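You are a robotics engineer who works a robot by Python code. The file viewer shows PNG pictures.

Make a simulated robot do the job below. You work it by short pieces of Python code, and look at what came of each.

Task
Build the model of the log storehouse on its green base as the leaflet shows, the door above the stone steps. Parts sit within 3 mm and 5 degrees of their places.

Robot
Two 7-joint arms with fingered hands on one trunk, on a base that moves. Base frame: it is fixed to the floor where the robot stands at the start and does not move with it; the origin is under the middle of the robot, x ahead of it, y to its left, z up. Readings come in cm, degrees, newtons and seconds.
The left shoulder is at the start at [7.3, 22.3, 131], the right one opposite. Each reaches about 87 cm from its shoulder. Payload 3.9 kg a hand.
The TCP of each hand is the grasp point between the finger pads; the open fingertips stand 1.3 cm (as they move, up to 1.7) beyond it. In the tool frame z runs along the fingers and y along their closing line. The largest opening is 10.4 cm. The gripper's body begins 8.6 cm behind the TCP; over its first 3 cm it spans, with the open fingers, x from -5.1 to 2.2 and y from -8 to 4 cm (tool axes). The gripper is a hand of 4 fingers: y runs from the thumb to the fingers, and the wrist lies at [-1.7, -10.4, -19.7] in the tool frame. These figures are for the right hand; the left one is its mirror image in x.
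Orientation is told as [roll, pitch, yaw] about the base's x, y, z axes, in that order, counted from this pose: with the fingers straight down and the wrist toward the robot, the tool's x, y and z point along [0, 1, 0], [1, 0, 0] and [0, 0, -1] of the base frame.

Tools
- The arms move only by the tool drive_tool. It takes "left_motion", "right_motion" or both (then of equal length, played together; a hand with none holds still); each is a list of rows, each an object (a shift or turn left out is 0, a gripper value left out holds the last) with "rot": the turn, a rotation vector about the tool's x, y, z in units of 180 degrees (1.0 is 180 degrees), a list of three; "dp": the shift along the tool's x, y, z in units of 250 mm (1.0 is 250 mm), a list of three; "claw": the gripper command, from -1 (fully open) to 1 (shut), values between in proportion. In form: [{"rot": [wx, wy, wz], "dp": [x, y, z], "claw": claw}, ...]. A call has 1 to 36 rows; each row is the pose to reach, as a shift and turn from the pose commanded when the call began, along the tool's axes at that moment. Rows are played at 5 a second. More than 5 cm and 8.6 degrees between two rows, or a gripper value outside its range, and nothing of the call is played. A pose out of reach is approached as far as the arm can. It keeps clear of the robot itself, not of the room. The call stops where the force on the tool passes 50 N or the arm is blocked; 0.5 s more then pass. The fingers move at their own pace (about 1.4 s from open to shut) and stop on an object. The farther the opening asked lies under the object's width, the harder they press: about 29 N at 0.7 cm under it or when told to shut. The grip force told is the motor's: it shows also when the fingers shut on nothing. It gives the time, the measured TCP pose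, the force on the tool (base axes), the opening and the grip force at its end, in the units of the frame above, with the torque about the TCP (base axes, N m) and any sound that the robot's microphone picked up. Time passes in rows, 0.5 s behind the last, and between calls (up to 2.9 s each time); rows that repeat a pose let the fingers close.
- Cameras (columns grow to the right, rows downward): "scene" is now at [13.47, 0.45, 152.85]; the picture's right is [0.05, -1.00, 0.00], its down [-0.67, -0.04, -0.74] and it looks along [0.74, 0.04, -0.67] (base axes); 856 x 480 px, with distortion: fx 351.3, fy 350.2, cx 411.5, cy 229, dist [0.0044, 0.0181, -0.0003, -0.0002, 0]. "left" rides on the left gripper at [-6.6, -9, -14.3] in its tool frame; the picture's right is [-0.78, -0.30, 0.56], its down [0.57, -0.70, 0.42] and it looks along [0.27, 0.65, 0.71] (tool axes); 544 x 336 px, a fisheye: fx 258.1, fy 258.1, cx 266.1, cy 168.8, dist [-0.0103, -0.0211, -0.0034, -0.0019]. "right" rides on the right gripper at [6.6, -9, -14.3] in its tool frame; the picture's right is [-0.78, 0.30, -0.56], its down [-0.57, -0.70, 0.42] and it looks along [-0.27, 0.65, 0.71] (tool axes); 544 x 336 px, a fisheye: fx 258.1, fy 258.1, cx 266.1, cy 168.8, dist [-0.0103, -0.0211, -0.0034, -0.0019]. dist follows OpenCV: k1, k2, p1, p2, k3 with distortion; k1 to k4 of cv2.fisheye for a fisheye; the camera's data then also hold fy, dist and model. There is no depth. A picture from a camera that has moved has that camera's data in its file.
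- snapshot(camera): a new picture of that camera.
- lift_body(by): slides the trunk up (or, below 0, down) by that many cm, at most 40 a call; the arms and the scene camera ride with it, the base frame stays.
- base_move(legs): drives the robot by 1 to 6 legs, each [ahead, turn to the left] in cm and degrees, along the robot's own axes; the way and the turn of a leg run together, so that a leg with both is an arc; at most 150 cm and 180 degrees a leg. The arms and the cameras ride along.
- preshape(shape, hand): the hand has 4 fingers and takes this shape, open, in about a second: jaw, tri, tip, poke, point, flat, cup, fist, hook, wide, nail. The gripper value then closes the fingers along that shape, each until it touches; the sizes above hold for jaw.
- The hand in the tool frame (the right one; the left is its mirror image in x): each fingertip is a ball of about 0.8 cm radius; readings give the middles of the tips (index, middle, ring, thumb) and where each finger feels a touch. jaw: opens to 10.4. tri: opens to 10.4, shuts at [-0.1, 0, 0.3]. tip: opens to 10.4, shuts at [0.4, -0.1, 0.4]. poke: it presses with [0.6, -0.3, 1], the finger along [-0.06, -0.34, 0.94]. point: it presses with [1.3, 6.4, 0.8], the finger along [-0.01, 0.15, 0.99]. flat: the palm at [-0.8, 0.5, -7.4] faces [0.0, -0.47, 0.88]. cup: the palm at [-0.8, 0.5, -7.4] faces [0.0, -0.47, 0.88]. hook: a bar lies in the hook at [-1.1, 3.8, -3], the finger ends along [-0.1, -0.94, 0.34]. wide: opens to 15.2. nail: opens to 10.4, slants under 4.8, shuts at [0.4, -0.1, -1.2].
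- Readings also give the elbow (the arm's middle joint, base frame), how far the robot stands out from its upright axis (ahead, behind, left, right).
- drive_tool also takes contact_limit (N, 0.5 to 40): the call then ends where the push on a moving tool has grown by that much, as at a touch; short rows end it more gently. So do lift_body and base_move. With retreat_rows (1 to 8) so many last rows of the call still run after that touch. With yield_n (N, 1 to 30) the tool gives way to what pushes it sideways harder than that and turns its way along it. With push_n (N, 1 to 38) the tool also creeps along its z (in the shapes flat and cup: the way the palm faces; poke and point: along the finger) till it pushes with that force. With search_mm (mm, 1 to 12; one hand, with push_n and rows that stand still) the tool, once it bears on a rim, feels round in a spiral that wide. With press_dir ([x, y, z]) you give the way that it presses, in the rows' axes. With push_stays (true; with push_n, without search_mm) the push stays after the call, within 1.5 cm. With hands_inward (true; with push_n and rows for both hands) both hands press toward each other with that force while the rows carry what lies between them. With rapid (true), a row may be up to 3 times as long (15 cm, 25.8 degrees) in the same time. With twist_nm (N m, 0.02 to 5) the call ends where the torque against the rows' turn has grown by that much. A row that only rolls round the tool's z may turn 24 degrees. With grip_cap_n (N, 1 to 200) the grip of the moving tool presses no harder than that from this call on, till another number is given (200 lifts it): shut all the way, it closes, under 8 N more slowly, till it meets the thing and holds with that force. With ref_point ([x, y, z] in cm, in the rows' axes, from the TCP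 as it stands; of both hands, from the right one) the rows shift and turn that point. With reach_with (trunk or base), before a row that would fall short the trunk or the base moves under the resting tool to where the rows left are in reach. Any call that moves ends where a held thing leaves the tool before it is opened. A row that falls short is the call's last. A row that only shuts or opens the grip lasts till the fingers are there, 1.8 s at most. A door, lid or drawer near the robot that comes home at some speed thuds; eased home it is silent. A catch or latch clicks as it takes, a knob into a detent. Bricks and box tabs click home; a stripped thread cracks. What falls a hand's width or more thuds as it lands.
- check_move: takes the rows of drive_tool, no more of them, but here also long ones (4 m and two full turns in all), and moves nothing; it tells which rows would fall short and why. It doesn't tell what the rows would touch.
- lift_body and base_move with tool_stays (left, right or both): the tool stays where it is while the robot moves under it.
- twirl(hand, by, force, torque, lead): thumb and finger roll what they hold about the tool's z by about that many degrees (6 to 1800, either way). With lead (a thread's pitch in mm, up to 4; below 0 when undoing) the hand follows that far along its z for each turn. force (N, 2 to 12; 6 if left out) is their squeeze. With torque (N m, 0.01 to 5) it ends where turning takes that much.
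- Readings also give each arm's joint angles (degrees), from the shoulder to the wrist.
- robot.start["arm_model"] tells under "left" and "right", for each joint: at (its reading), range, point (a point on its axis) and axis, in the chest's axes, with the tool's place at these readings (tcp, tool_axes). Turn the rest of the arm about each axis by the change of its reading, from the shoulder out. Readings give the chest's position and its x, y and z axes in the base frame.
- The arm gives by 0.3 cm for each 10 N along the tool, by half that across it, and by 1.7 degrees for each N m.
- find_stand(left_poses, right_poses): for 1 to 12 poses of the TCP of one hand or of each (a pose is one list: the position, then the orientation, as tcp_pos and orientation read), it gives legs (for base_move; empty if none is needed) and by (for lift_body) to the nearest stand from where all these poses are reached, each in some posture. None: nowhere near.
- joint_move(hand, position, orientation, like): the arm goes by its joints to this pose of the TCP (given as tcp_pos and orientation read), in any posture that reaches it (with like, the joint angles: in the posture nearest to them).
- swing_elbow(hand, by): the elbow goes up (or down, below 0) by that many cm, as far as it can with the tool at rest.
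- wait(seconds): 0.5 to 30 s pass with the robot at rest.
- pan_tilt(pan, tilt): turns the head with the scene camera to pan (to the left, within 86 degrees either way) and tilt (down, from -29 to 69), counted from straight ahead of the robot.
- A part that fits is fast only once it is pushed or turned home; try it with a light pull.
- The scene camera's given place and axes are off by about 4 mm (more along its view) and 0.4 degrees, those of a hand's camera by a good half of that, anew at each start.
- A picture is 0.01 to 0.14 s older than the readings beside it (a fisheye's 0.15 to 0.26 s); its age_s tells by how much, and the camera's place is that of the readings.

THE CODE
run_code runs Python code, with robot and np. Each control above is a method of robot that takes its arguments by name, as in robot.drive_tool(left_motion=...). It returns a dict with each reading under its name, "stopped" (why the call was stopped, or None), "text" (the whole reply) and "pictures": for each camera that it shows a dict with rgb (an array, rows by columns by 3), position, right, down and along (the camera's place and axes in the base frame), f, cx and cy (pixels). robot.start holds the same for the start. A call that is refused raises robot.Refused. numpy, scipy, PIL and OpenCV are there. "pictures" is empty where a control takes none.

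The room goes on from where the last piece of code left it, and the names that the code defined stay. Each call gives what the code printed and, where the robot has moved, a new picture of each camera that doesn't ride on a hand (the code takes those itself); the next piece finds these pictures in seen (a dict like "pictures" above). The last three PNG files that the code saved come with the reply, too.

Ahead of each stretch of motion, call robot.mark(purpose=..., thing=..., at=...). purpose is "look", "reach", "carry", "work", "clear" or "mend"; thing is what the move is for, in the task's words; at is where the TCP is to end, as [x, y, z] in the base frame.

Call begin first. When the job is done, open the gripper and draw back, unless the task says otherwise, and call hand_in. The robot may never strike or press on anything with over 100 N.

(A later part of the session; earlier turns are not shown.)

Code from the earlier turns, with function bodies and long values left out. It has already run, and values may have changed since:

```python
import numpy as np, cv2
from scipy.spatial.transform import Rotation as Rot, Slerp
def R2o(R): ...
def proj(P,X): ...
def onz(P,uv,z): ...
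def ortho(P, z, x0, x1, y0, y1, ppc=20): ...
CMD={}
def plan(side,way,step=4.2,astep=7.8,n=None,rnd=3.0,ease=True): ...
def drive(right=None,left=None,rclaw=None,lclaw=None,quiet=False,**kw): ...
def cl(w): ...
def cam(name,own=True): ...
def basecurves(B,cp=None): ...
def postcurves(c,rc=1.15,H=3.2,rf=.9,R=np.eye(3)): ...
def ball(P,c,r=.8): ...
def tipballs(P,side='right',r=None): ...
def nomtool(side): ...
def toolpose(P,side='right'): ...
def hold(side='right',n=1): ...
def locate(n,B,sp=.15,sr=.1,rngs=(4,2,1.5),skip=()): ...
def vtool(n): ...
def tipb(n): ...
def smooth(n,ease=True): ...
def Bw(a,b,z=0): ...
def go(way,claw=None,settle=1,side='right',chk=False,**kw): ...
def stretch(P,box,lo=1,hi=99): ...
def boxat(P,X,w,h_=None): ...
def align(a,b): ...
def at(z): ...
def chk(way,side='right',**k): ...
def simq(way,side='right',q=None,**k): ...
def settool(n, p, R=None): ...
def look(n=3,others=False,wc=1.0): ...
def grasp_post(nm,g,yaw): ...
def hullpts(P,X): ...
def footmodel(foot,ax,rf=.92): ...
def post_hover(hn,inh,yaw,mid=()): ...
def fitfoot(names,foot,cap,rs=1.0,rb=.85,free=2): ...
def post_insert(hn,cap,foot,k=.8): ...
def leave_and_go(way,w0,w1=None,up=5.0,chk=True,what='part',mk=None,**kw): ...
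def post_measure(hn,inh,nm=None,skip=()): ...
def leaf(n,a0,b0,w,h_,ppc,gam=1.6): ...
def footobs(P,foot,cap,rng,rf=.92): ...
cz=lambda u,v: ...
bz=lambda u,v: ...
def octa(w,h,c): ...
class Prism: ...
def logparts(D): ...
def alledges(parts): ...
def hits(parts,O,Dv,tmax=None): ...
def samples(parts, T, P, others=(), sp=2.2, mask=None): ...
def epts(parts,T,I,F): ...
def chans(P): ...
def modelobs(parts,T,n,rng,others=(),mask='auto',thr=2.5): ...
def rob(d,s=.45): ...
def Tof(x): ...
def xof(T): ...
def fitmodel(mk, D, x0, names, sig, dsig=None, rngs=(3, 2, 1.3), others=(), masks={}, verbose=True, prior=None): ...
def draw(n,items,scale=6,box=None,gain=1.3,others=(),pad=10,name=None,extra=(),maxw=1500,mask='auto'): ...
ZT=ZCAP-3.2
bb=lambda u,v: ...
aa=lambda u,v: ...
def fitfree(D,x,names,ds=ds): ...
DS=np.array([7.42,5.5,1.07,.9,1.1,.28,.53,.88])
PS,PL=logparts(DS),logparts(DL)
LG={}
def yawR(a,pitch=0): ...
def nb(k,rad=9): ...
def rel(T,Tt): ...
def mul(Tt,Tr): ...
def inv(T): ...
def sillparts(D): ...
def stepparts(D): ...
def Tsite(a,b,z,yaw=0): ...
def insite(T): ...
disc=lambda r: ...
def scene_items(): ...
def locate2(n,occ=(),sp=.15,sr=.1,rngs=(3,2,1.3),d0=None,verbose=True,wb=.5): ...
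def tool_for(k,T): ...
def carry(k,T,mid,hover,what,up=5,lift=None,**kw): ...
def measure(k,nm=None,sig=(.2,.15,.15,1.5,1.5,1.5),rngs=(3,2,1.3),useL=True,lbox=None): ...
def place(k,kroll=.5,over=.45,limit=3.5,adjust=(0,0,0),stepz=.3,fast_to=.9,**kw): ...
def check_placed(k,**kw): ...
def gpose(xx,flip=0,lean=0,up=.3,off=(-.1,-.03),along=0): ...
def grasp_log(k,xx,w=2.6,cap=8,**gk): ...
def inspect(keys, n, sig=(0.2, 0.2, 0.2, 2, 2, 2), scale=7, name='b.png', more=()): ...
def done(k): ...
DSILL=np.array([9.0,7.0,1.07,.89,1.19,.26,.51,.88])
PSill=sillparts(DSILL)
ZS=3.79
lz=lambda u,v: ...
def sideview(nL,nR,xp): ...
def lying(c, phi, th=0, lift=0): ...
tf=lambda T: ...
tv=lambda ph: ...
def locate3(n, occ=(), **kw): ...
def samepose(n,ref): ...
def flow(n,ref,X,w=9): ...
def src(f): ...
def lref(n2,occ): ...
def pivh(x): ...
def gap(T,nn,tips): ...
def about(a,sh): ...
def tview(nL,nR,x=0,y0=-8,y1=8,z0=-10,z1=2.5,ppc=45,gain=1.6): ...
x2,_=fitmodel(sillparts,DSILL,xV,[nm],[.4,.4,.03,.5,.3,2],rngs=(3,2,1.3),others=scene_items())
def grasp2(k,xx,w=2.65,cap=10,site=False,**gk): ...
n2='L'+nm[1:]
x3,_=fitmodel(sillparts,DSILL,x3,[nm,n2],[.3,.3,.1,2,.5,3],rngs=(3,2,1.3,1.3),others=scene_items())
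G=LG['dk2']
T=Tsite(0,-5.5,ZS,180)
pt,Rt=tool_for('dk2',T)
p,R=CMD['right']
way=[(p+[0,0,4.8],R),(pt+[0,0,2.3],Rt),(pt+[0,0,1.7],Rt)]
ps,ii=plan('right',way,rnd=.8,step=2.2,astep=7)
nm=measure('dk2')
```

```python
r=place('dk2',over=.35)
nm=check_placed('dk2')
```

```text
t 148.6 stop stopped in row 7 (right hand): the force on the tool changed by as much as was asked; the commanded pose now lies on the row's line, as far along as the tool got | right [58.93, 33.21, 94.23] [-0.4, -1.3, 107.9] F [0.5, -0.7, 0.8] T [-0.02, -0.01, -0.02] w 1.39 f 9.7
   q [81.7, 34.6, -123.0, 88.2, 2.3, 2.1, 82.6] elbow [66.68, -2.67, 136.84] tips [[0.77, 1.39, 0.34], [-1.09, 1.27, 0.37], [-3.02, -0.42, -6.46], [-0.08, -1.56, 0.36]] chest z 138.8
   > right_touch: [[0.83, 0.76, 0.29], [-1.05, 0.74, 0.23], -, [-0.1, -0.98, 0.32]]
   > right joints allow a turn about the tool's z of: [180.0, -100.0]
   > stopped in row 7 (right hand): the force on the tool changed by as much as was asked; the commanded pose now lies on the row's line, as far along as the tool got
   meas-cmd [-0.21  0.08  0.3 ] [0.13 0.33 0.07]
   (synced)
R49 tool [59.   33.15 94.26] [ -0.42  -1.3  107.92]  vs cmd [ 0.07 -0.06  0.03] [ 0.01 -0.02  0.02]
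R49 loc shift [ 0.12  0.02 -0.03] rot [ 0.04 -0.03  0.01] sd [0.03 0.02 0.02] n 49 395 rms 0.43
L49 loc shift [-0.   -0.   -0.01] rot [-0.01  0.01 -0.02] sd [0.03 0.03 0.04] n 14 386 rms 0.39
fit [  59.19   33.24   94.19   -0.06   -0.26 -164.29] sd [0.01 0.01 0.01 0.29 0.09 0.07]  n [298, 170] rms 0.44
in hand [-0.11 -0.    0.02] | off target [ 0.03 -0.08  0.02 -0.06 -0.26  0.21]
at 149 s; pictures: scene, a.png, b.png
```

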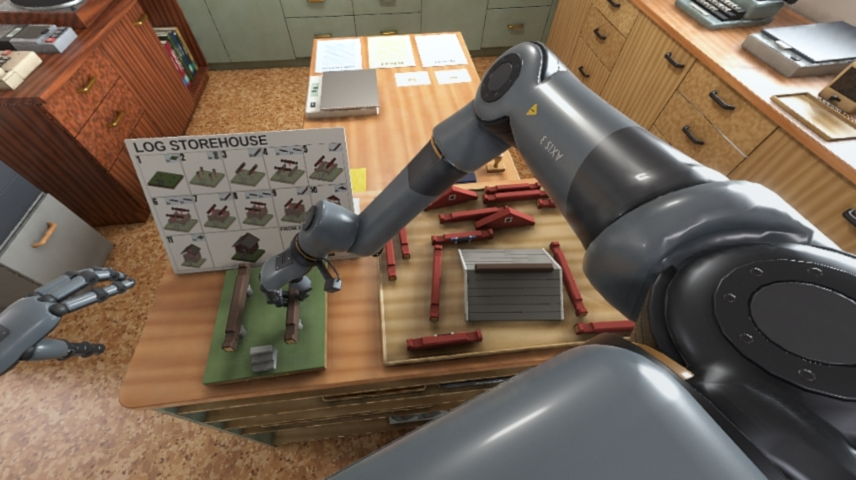

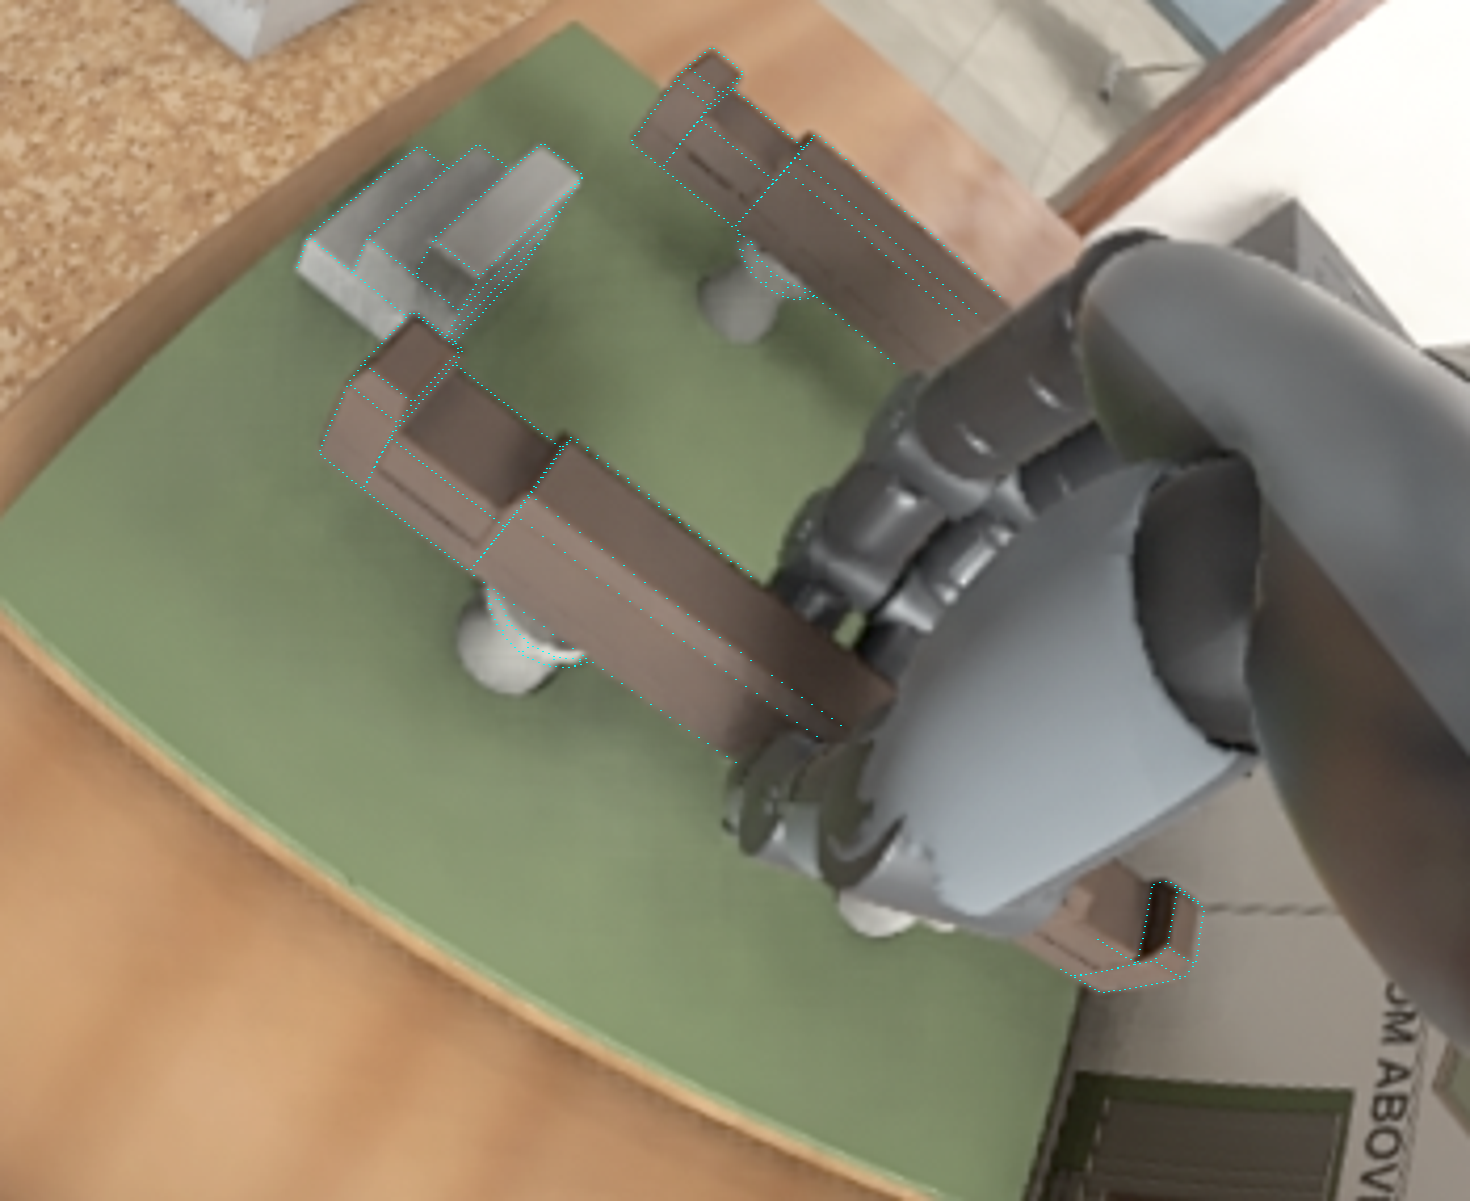

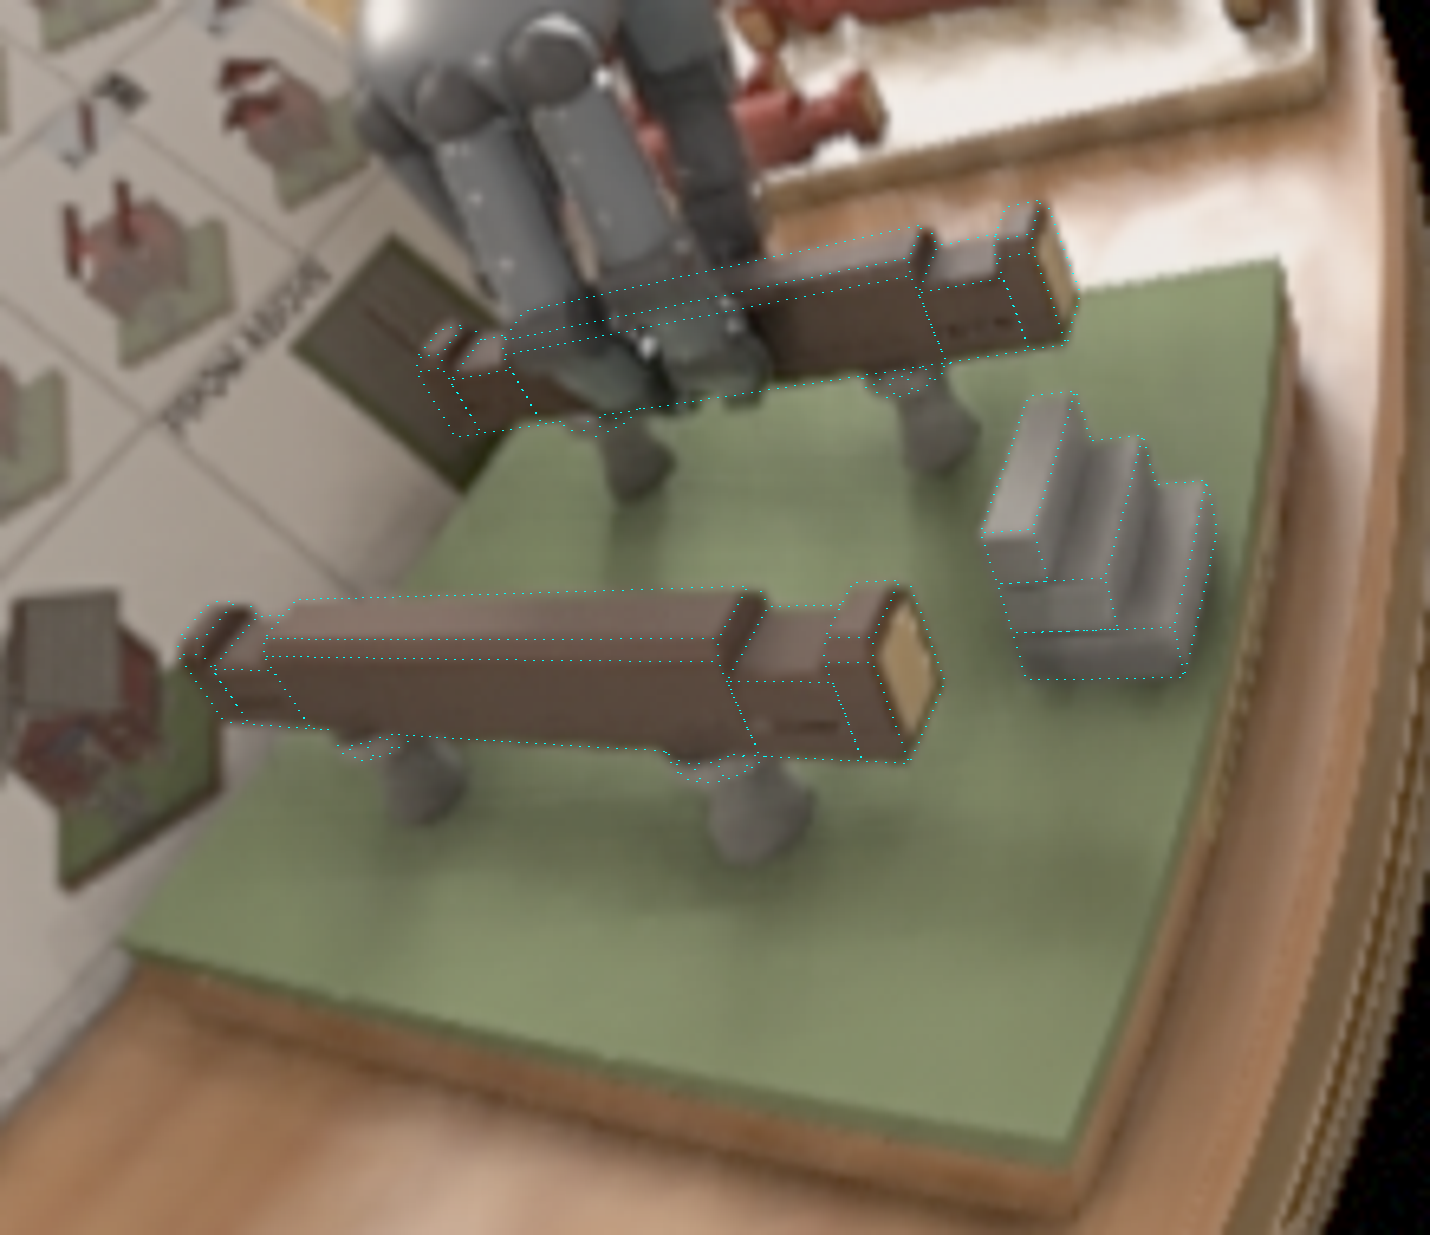

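```python
done('dk2'); print(insite(LG['dk2']['now']).round(2))
print(LG['D']['x'].round(2),LG['D']['D'])
its=[(LG['D']['parts'],Tof(LG['D']['x']))]
draw('R45',its,11,box=(310,285,430,336),name='a.png',gain=1.3)
draw('S49',its,14,box=(395,320,495,360),name='b.png',gain=1.3)
xD=LG['D']['x'].copy(); xD[2]=ZT+1.15
p,R=CMD['right']
for flip,pyaw in ((0,15.5),(180,195.5)):
    t,Rg=gpose(xD,flip=flip,up=.05,off=(-.1,.15)); print(t.round(1),R2o(Rg))
    pt=Bw(-7,0,5.1); Rt=yawR(pyaw)
    s=1 if flip==0 else -1
    y0=R2o(Rg)[2]%360
    way=[(p+[0,0,5],R),(t+[0,0,8],Rg),(t,Rg),(t+[0,0,7],Rg),((t+pt)/2+[0,0,8],yawR(105)),(pt+[0,0,5],Rt),(pt,Rt)]
    print(chk(way)); Q=simq(way); print(Q[::4].round(0))
```

```text
[  -0.03   -5.42    3.81   -0.06   -0.26 -179.79]
[ 56.14   2.3   89.82   0.     0.   104.79] [7.42 5.5  1.07 0.9  1.1  0.28 0.53 0.88]
[56.3  2.2 90.3] [   0.            0.         -165.21476671]
every row is in reach
right fingertips at the last pose, as now bent (base frame): [[52.0, 37.7, 95.3], [52.4, 35.8, 95.2], [51.3, 33.5, 102.1], [49.4, 36.0, 95.3]]
[[  84.   36. -124.   90.    3.    2.   84.    0.   67.   -3.  138.]
 [  89.   48. -129.   99.   -8.   22.   69.    0.   68.   -8.  142.]
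 [  92.   55. -135.  103.  -23.   40.   50.    0.   68.  -11.  144.]
 [  92.   56. -143.  105.  -38.   47.   34.    0.   68.  -12.  144.]
 [  94.   60. -141.  108.  -32.   43.   43.    0.   68.  -14.  145.]
 [  92.   63. -138.  114.  -21.   25.   59.    0.   68.  -15.  145.]
 [  90.   62. -134.  123.  -10.   -1.   76.    0.   68.  -15.  144.]
 [  86.   53. -126.  127.    2.  -33.   94.    0.   68.  -11.  142.]
 [  82.   37. -115.  122.   19.  -63.  113.    0.   67.   -3.  138.]
 [  78.   18. -104.  107.   37.  -86.  129.    0.   63.    4.  133.]]
[56.   2.4 90.3] [ 0.          0.         14.78523329]
every row is in reach
right fingertips at the last pose, as now bent (base frame): [[49.8, 35.4, 95.3], [49.3, 37.2, 95.2], [50.5, 39.5, 102.1], [52.4, 37.1, 95.3]]
[[  84.   36. -124.   90.    3.    2.   84.    0.   67.   -3.  138.]
 [  83.   54. -124.  118.   -1.  -28.   97.    0.   68.  -11.  141.]
 [  72.   66. -126.  135.   -8.  -57.  114.    0.   67.  -19.  138.]
 [  69.   68. -139.  142.  -11.  -80.  142.    1.   67.  -21.  138.]
 [  75.   66. -145.  142.  -13.  -76.  142.    0.   67.  -19.  139.]
 [  84.   66. -145.  138.  -19.  -54.  123.    0.   67.  -18.  142.]
 [  94.   60. -142.  129.  -24.  -26.  113.    0.   68.  -14.  145.]
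 [  92.   53. -129.  113.  -29.    4.  102.    0.   68.  -10.  144.]
 [  88.   39. -118.   92.  -28.   33.   83.    0.   67.   -3.  141.]
 [  87.   18. -116.   63.  -26.   61.   63.    0.   63.    6.  137.]
 [  80.   -2. -121.   32.  -25.   77.   47.    0.   56.   11.  131.]]
at 149 s; pictures: scene, a.png, b.png
```

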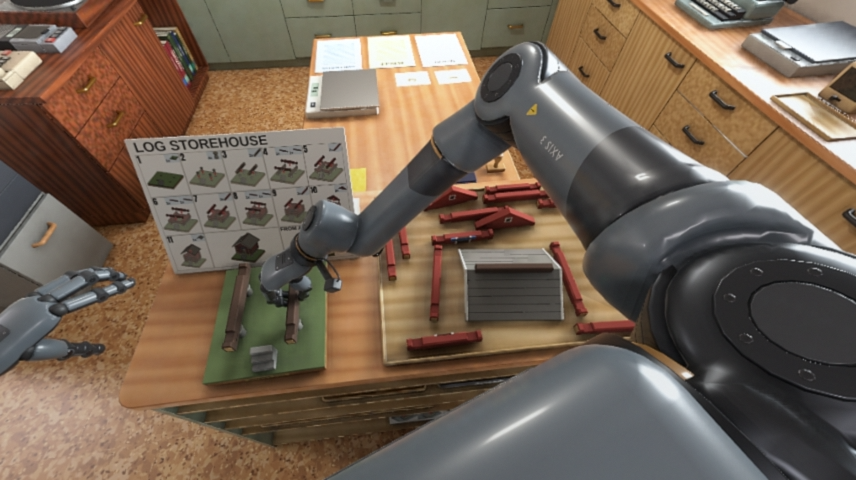

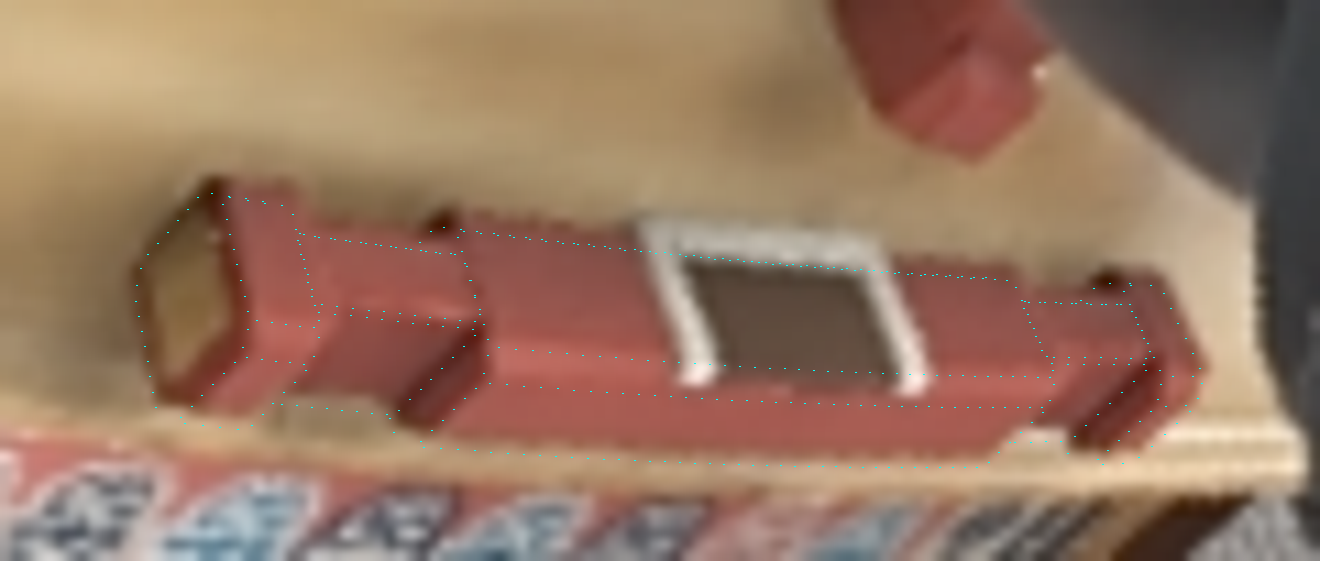

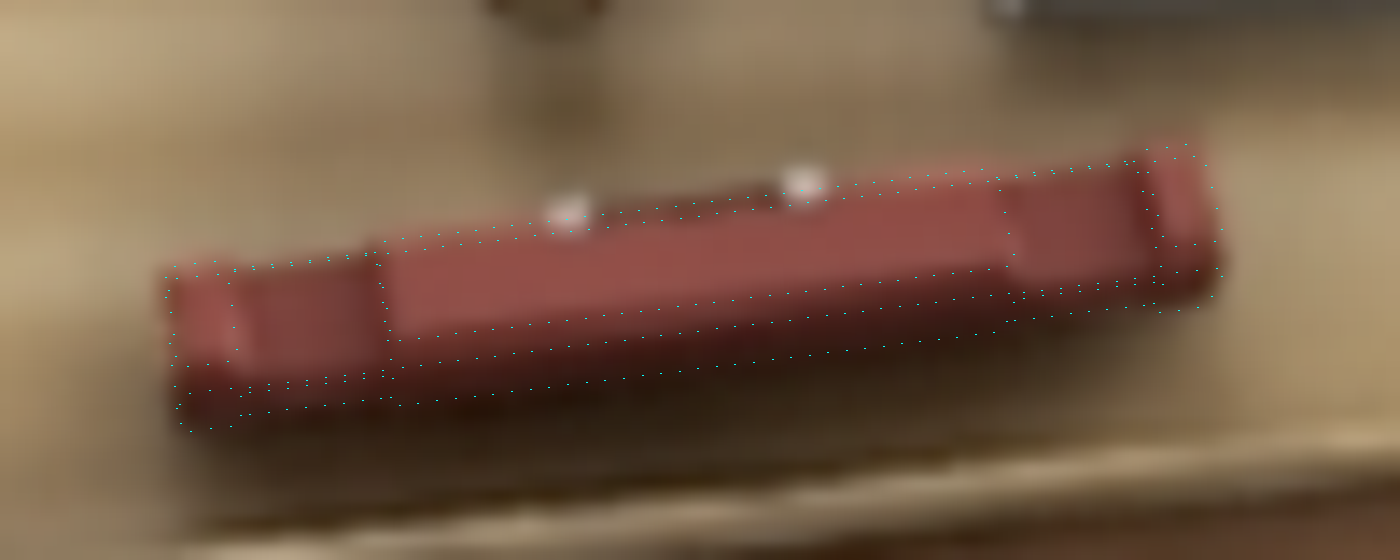

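```python
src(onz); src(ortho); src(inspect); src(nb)
P=cam('S49')
for (u,v) in [(700,455),(700,470),(700,495),(700,405),(700,290)]:
    q=np.array([395+u/14-.5,320+v/14-.5])
    for z in (89.4,):
        w=onz(P,q,z) if True else None
        print(u,v,(Tof(xD)[1].T@(np.ravel(w)-xD[:3])).round(2))
```

```text
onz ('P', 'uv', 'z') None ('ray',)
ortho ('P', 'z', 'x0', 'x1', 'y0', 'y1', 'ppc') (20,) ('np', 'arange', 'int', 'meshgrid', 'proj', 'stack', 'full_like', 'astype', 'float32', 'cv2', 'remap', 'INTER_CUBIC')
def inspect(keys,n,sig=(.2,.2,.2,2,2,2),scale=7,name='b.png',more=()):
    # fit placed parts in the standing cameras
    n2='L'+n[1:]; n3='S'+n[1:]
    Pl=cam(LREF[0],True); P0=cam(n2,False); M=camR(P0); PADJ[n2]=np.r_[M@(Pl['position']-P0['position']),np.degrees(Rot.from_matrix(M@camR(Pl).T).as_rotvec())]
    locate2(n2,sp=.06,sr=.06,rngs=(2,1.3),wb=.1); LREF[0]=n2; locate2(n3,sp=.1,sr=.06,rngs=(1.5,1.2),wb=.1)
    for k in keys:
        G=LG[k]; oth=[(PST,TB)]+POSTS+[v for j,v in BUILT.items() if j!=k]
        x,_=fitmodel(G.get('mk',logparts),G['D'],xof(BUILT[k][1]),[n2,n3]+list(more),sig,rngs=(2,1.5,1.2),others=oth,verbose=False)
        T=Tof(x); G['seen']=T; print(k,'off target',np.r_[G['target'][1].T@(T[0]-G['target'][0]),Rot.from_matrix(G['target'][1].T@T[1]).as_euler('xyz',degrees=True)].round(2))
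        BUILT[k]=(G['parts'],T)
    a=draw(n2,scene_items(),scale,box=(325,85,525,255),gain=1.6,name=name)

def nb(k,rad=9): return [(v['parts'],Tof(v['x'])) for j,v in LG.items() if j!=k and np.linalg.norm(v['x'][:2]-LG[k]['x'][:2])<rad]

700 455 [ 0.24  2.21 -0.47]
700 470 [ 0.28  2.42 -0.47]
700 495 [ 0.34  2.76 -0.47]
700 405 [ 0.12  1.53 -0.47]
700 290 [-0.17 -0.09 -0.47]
at 149 s; pictures: none, as the robot has not moved
```

```python
t,Rg=gpose(xD,flip=0,up=.3,off=(-.1,.15))
r=leave_and_go([(t+[0,0,7.5],Rg),(t+[0,0,4.2],Rg)],2.6,2.6,what='dark sill',mk=('door-bottom log',t.round(1)))
nm=look(others=True,n=6)
inspect(['dk2','dk1'],nm)
xx,_=fitmodel(logparts,DS,LG['D']['x'],[nm],[.4,.4,.15,.5,.3,2],rngs=(5,3,2,1.3),others=nb('D'))
draw(nm,[(PS,Tof(xx))],2.6,box=(0,0,544,336),name='a.png',gain=1.3)
```

```text
t 153.7 stop None | right [56.16, 2.13, 94.92] [0.1, 0.1, -165.2] F [-0.5, 0.3, 1.0] T [0.03, 0.0, -0.02] w 2.53 f 0.0
   q [79.6, 61.9, -126.6, 102.2, -53.3, 54.3, 42.7] elbow [67.88, -15.91, 140.51] tips [[0.97, 2.09, 0.43], [-1.02, 2.16, 0.31], [-3.03, -0.75, -5.39], [0.03, -2.19, 0.3]] chest z 138.78
   > right joints allow a turn about the tool's z of: [230.0, -190.0]
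   meas-cmd [-0.16 -0.11  0.2 ] [-0.07 -0.12  0.01]
R50 tool [56.21  2.18 94.85] [   0.02    0.17 -164.98]  vs cmd [-0.11 -0.06  0.13] [ 0.02 -0.17  0.23]
L50 loc shift [ 0.03  0.05 -0.01] rot [ 0.   -0.    0.03] sd [0.04 0.04 0.04] n 16 578 rms 0.28
S50 loc shift [ 0.04  0.01 -0.  ] rot [ 0.    0.01 -0.03] sd [0.06 0.06 0.07] n 85 512 rms 0.27
dk2 off target [ 0.08 -0.06  0.07  0.92 -0.01 -0.04]
dk1 off target [ 0.1  -0.01  0.01 -0.45 -0.14 -0.8 ]
fit [ 56.02   2.05  89.8   -0.09   0.06 104.92] sd [0.04 0.02 0.09 0.41 0.29 0.22]  n [222] rms 0.5
at 154 s; pictures: scene, b.png, a.png
```

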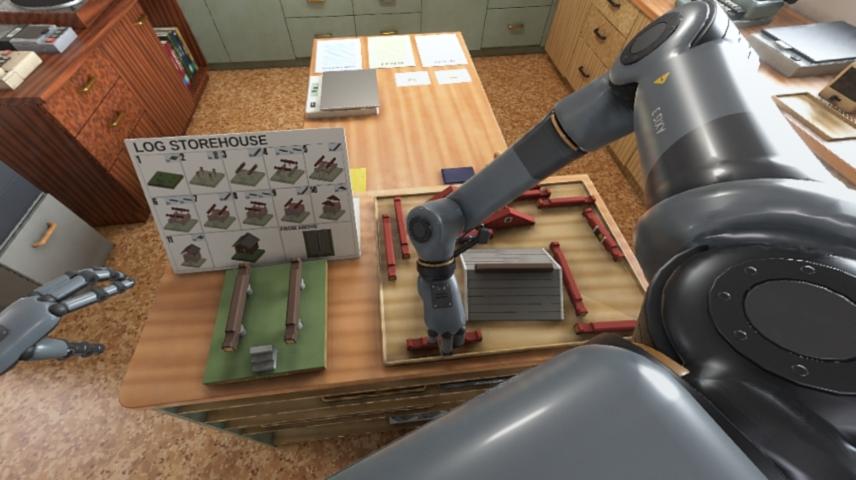

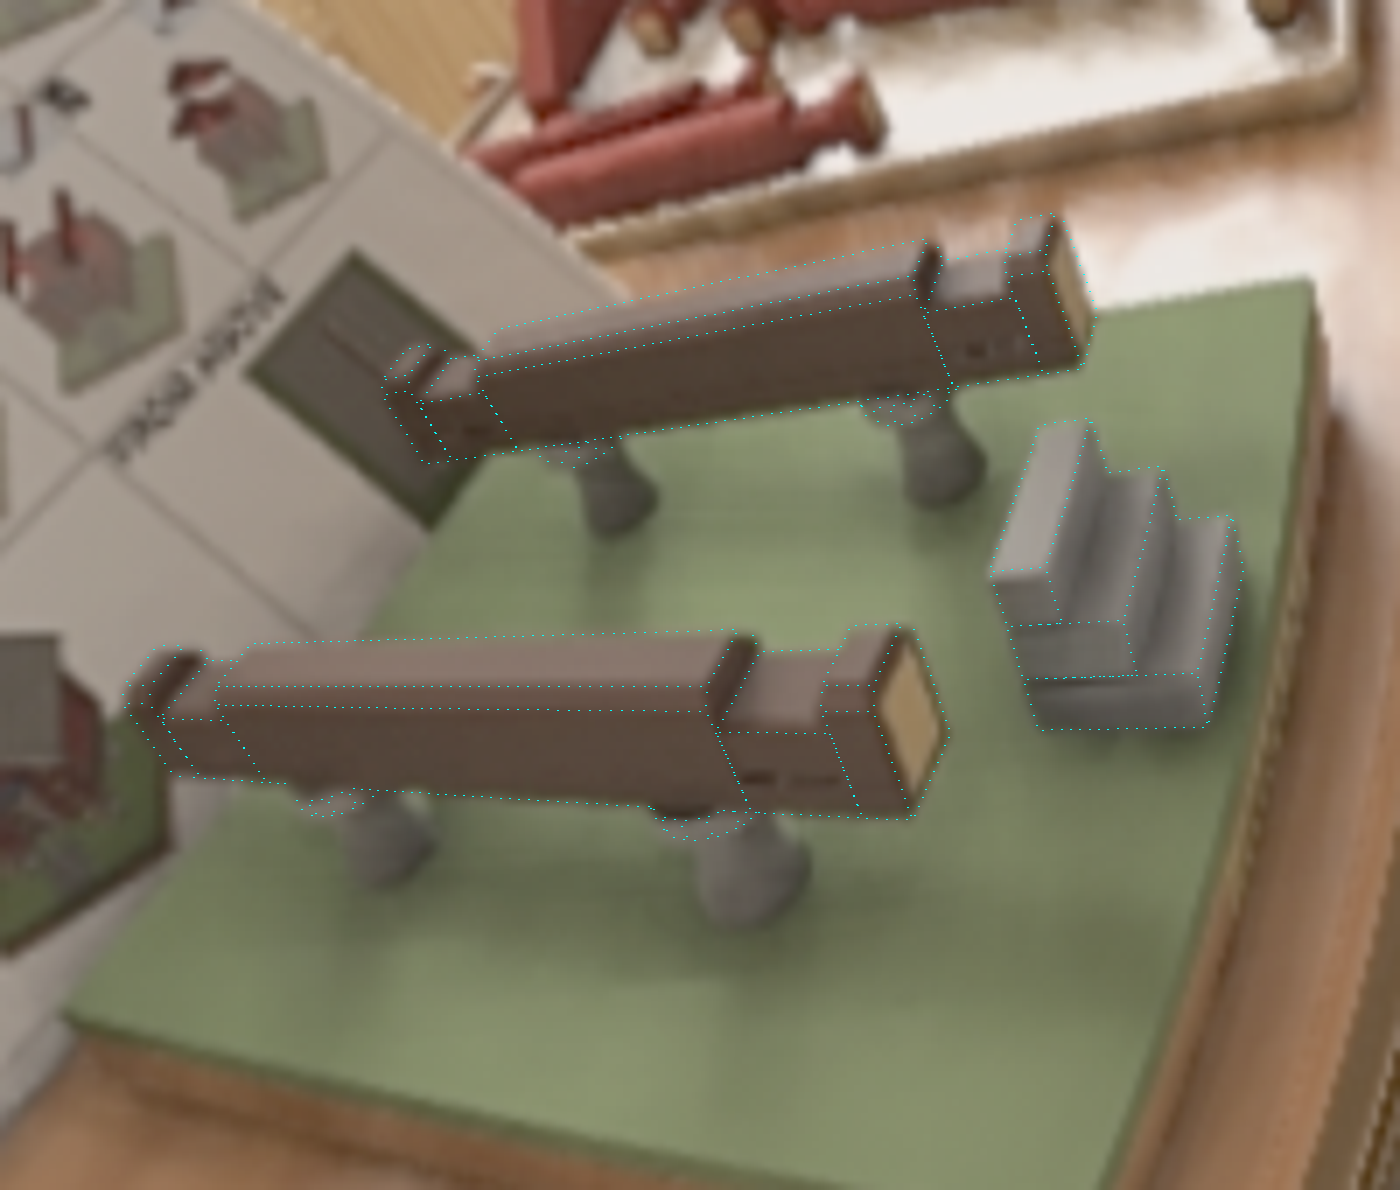

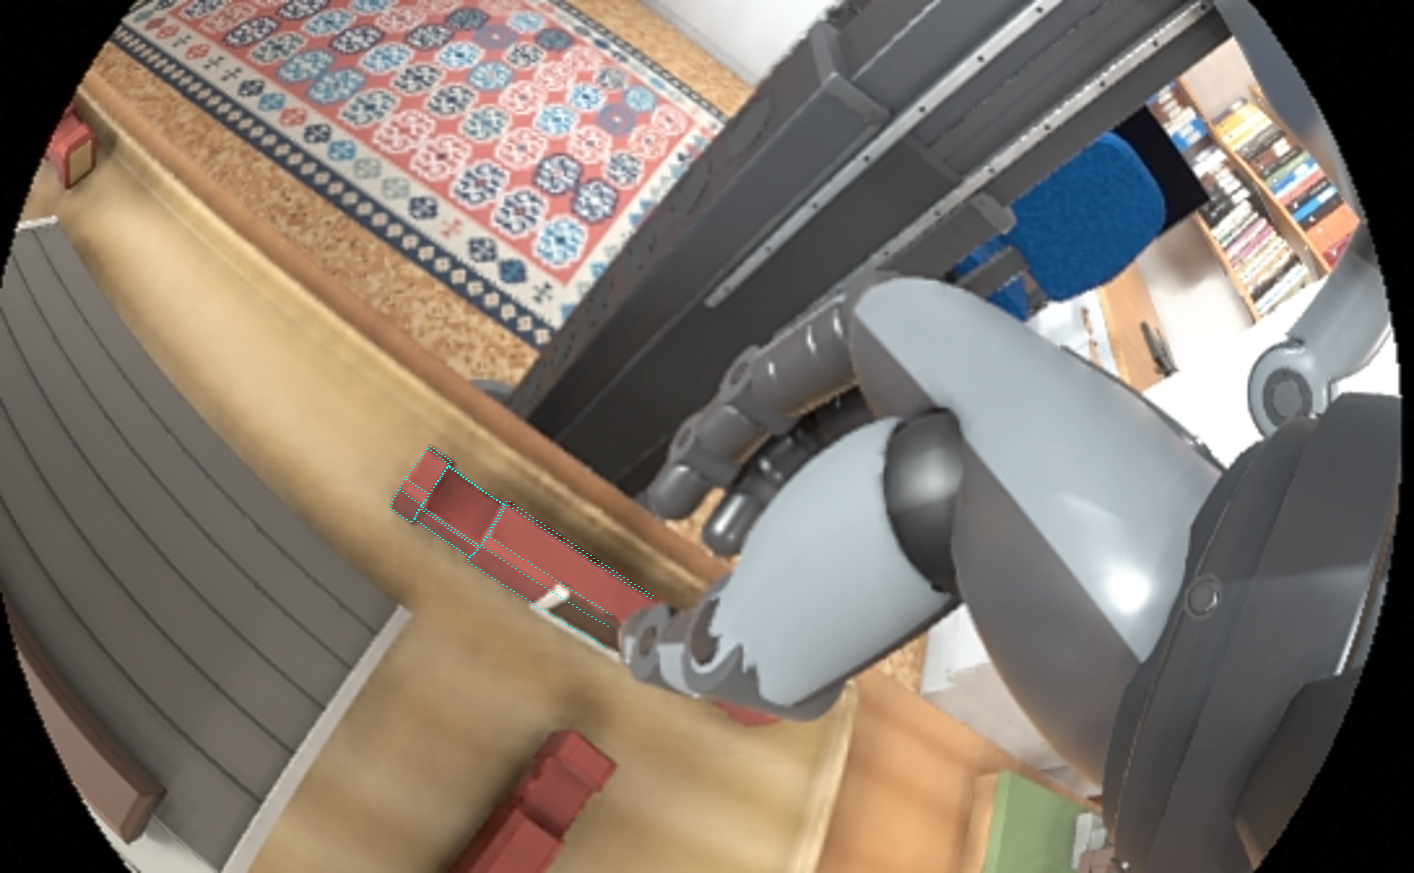

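```python
from PIL import Image, ImageDraw
import cv2
def planeview(n,o,ex,ey,w,h,ppc=50,gain=1.3):
    P=cam(n); U,V=np.meshgrid(np.arange(0,w,1/ppc),np.arange(0,h,1/ppc))
    W=o+U.reshape(-1,1)*ex+V.reshape(-1,1)*ey
    uv=proj(P,W).reshape(U.shape+(2,)).astype(np.float32)
    im=cv2.remap(P['rgb'],uv[...,0],uv[...,1],cv2.INTER_CUBIC); im=(255*(im/255.)**(1/gain)).astype(np.uint8)
    I=Image.fromarray(im); D_=ImageDraw.Draw(I)
    for a in range(int(w)+1):
        for b in range(int(h)+1): D_.ellipse([a*ppc-1.5,b*ppc-1.5,a*ppc+1.5,b*ppc+1.5],fill=(0,255,255))
    return I
def stack(ims,name,vert=True):
    W=Image.new('RGB',(max(i.width for i in ims),sum(i.height+6 for i in ims)) if vert else (sum(i.width+6 for i in ims),max(i.height for i in ims))); y=0
    for i in ims:
        W.paste(i,(0,y) if vert else (y,0)); y+=(i.height if vert else i.width)+6
    W.save(name)
T=Tof(xx); ex=-T[1][:,0]; ey=T[1][:,1]
o=np.r_[xx[:2],89.4]-ex*11-ey*2
stack([planeview(n_,o,ex,ey,26,7) for n_ in ('R50','S49','L50')],'a.png')
```

```text
at 154 s; pictures: a.png
```

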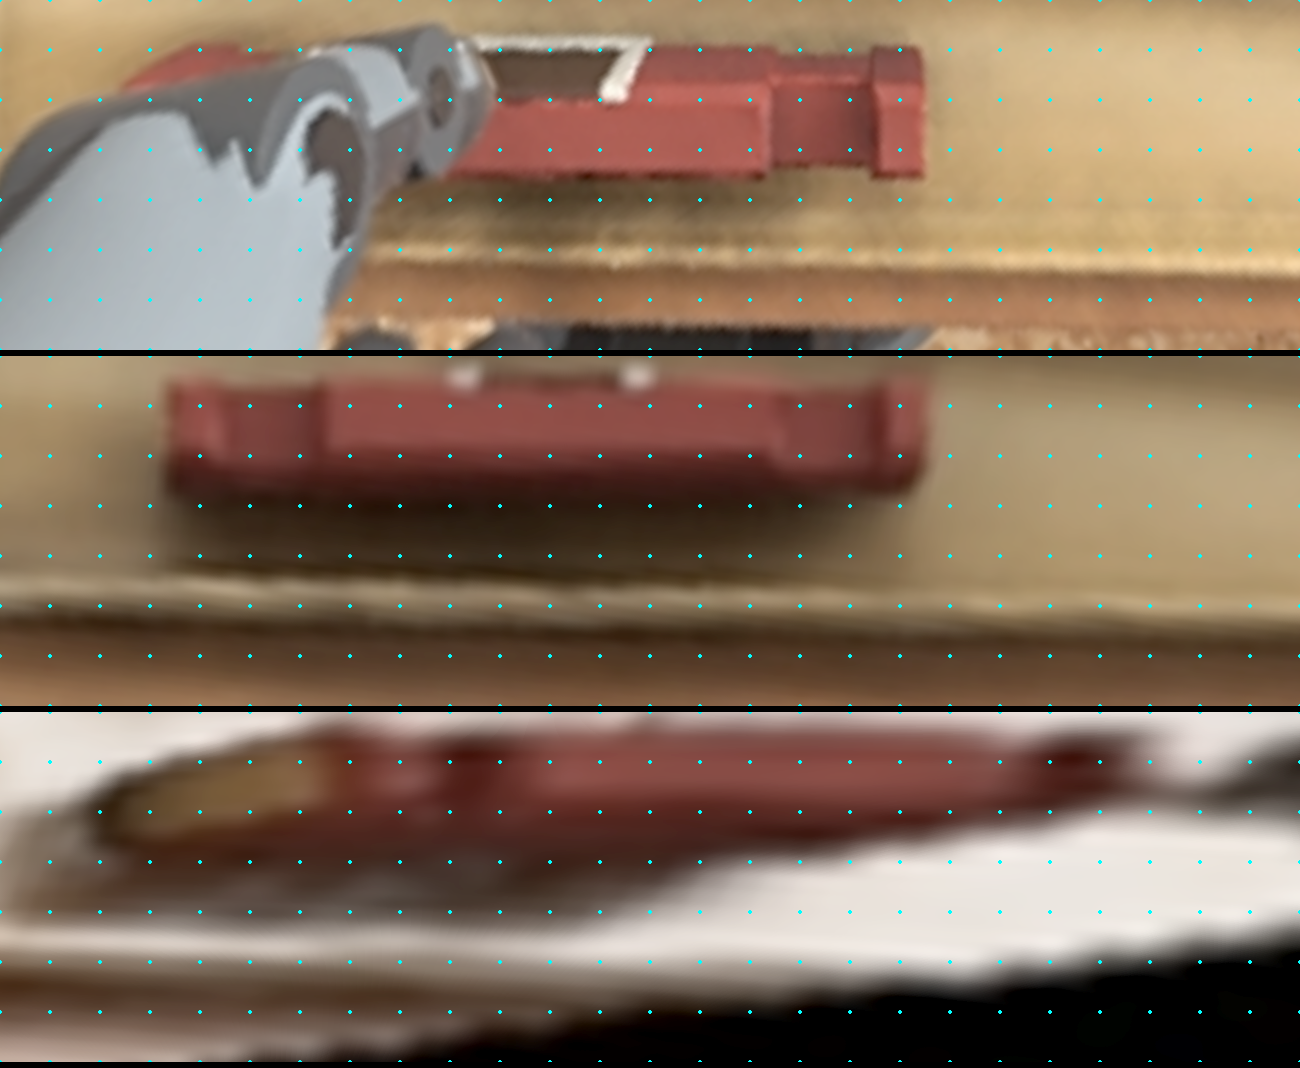

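```python
xx[3:5]=0; xx[2]=ZT+1.13; LG['D']['x']=xx.copy()
t,Rg=gpose(xx,flip=0,up=.3,off=(-.1,.33))
ps=[(t+[0,0,z],Rg) for z in (3.2,2.0,1.1,.6,.3,.1,0,0)]
r=drive(right=ps,rclaw=cl(2.6),contact_limit=2.5)
nm=look(others=False,n=5)
x2,_=fitmodel(logparts,DS,xx,[nm],[.3,.3,.2,1,.3,2],rngs=(3,2,1.3),others=nb('D'))
Ti=rel(Tof(x2),vtool(nm)); print(Ti[0].round(2),Rot.from_matrix(Ti[1]).as_euler('xyz',degrees=True).round(1),vtool(nm)[0],t)
draw(nm,[(PS,Tof(x2))],4.5,box=(110,70,420,336),name='a.png',gain=1.3)
```

```text
t 156.1 stop None | right [56.22, 2.0, 90.48] [0.0, -0.3, -165.2] F [0.2, -0.7, -0.3] T [-0.03, -0.04, 0.01] w 2.53 f 0.0
   q [73.7, 57.1, -125.8, 95.1, -52.3, 52.6, 39.5] elbow [67.61, -14.63, 137.15] tips [[0.97, 2.09, 0.43], [-1.02, 2.16, 0.31], [-3.03, -0.75, -5.39], [0.03, -2.19, 0.3]] chest z 138.77
   > right joints allow a turn about the tool's z of: [270.0, -180.0]
   meas-cmd [-0.14 -0.04 -0.02] [-0.08  0.29 -0.12]
R51 tool [56.37  2.13 90.61] [   0.02   -0.39 -165.19]  vs cmd [0.01 0.09 0.11] [-0.12  0.37 -0.12]
fit [ 56.16   2.1   89.79  -0.61   0.17 104.33] sd [0.02 0.01 0.04 0.49 0.23 0.22]  n [232] rms 0.45
[-0.08  0.13  0.73] [ 179.    -0.1 -179.5] [56.31235795  2.04849897 90.51985612] [56.36151841  2.03933262 90.49817523]
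at 156 s; pictures: scene, a.png
```

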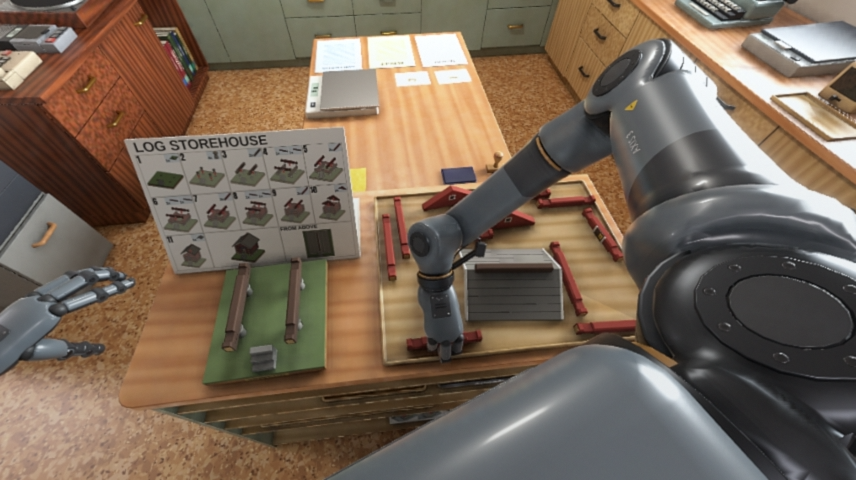

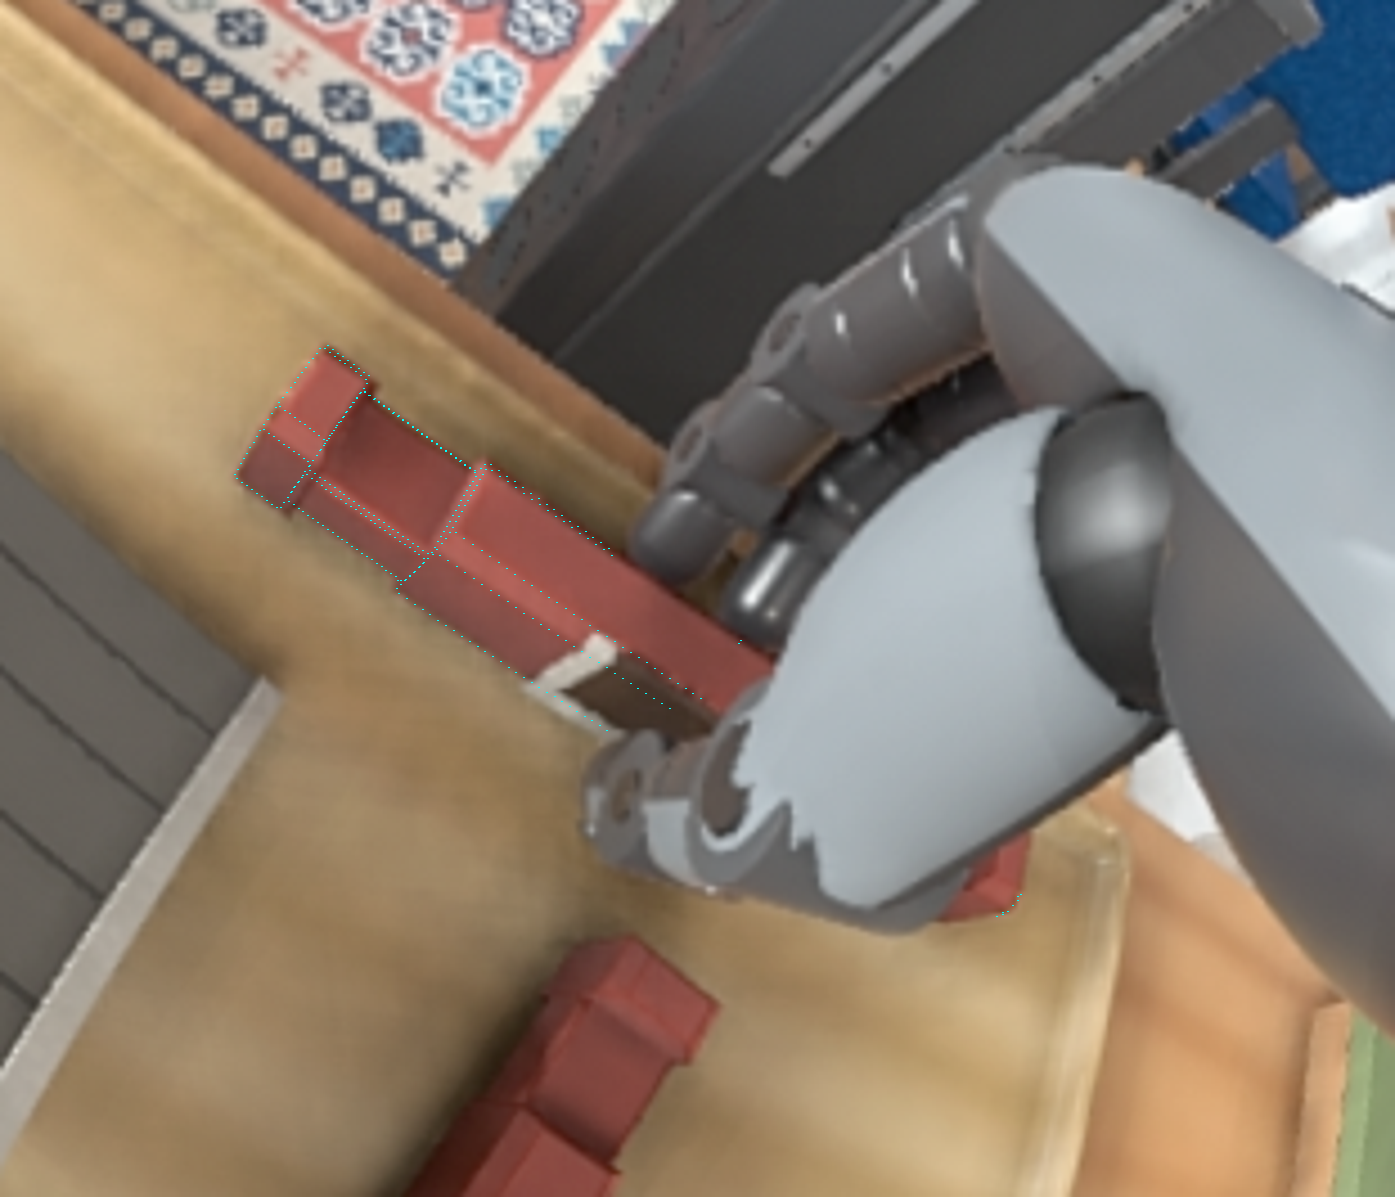

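```python
p,R=CMD['right']
ps=[(p+[0,0,-.12],R),(p+[0,0,-.3],R),(p+[0,0,-.33],R),(p+[0,0,-.33],R),(p+[0,0,-.33],R)]
r=drive(right=ps,rclaw=[cl(2.2),cl(2.2),1,1,1],grip_cap_n=10,contact_limit=6)
nm=look(others=False,n=5)
x2,_=fitmodel(logparts,DS,x2,[nm],[.3,.3,.2,1.5,.3,4],rngs=(5,3,2,1.3),others=nb('D'))
G=LG['D']; G['inh']=Ti=rel(Tof(x2),vtool(nm)); print(Ti[0].round(2),Rot.from_matrix(Ti[1]).as_euler('xyz',degrees=True).round(1),vtool(nm)[0],t)
draw(nm,[(PS,Tof(x2))],4.5,box=(110,70,420,336),name='a.png',gain=1.3)
```

```text
t 158.1 stop None | right [56.26, 1.98, 90.18] [0.0, -0.3, -165.2] F [0.2, 0.1, 0.5] T [0.0, 0.0, 0.0] w 1.53 f 9.8
   q [73.2, 56.7, -125.8, 94.6, -52.2, 52.4, 39.3] elbow [67.87, -14.64, 136.99] tips [[0.81, 1.56, 0.39], [-1.13, 1.51, 0.46], [-3.12, -0.69, -6.16], [0.0, -1.48, 0.22]] chest z 138.77
   > left_mean force: [-0.03, -0.23, 0.0]
   > right_mean force: [-0.28, 0.2, -0.04]
   > right_touch: [[0.79, 0.88, 0.34], [-1.22, 0.84, 0.3], -, [-0.03, -0.85, 0.17]]
   > right joints allow a turn about the tool's z of: [270.0, -180.0]
   meas-cmd [-0.05 -0.07 -0.01] [ 0.05 -0.08 -0.01]
R52 tool [56.33  2.11 90.21] [   0.     -0.38 -165.1 ]  vs cmd [0.01 0.06 0.02] [ 0.03 -0.01  0.09]
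fit [ 56.21   2.13  89.94  -1.98   0.42 104.34] sd [0.02 0.01 0.03 0.53 0.21 0.18]  n [249] rms 0.44
[-0.12  0.06  0.25] [ 177.6   -0.4 -179.4] [56.29680153  2.03838509 90.19098909] [56.36151841  2.03933262 90.49817523]
at 158 s; pictures: scene, a.png
```

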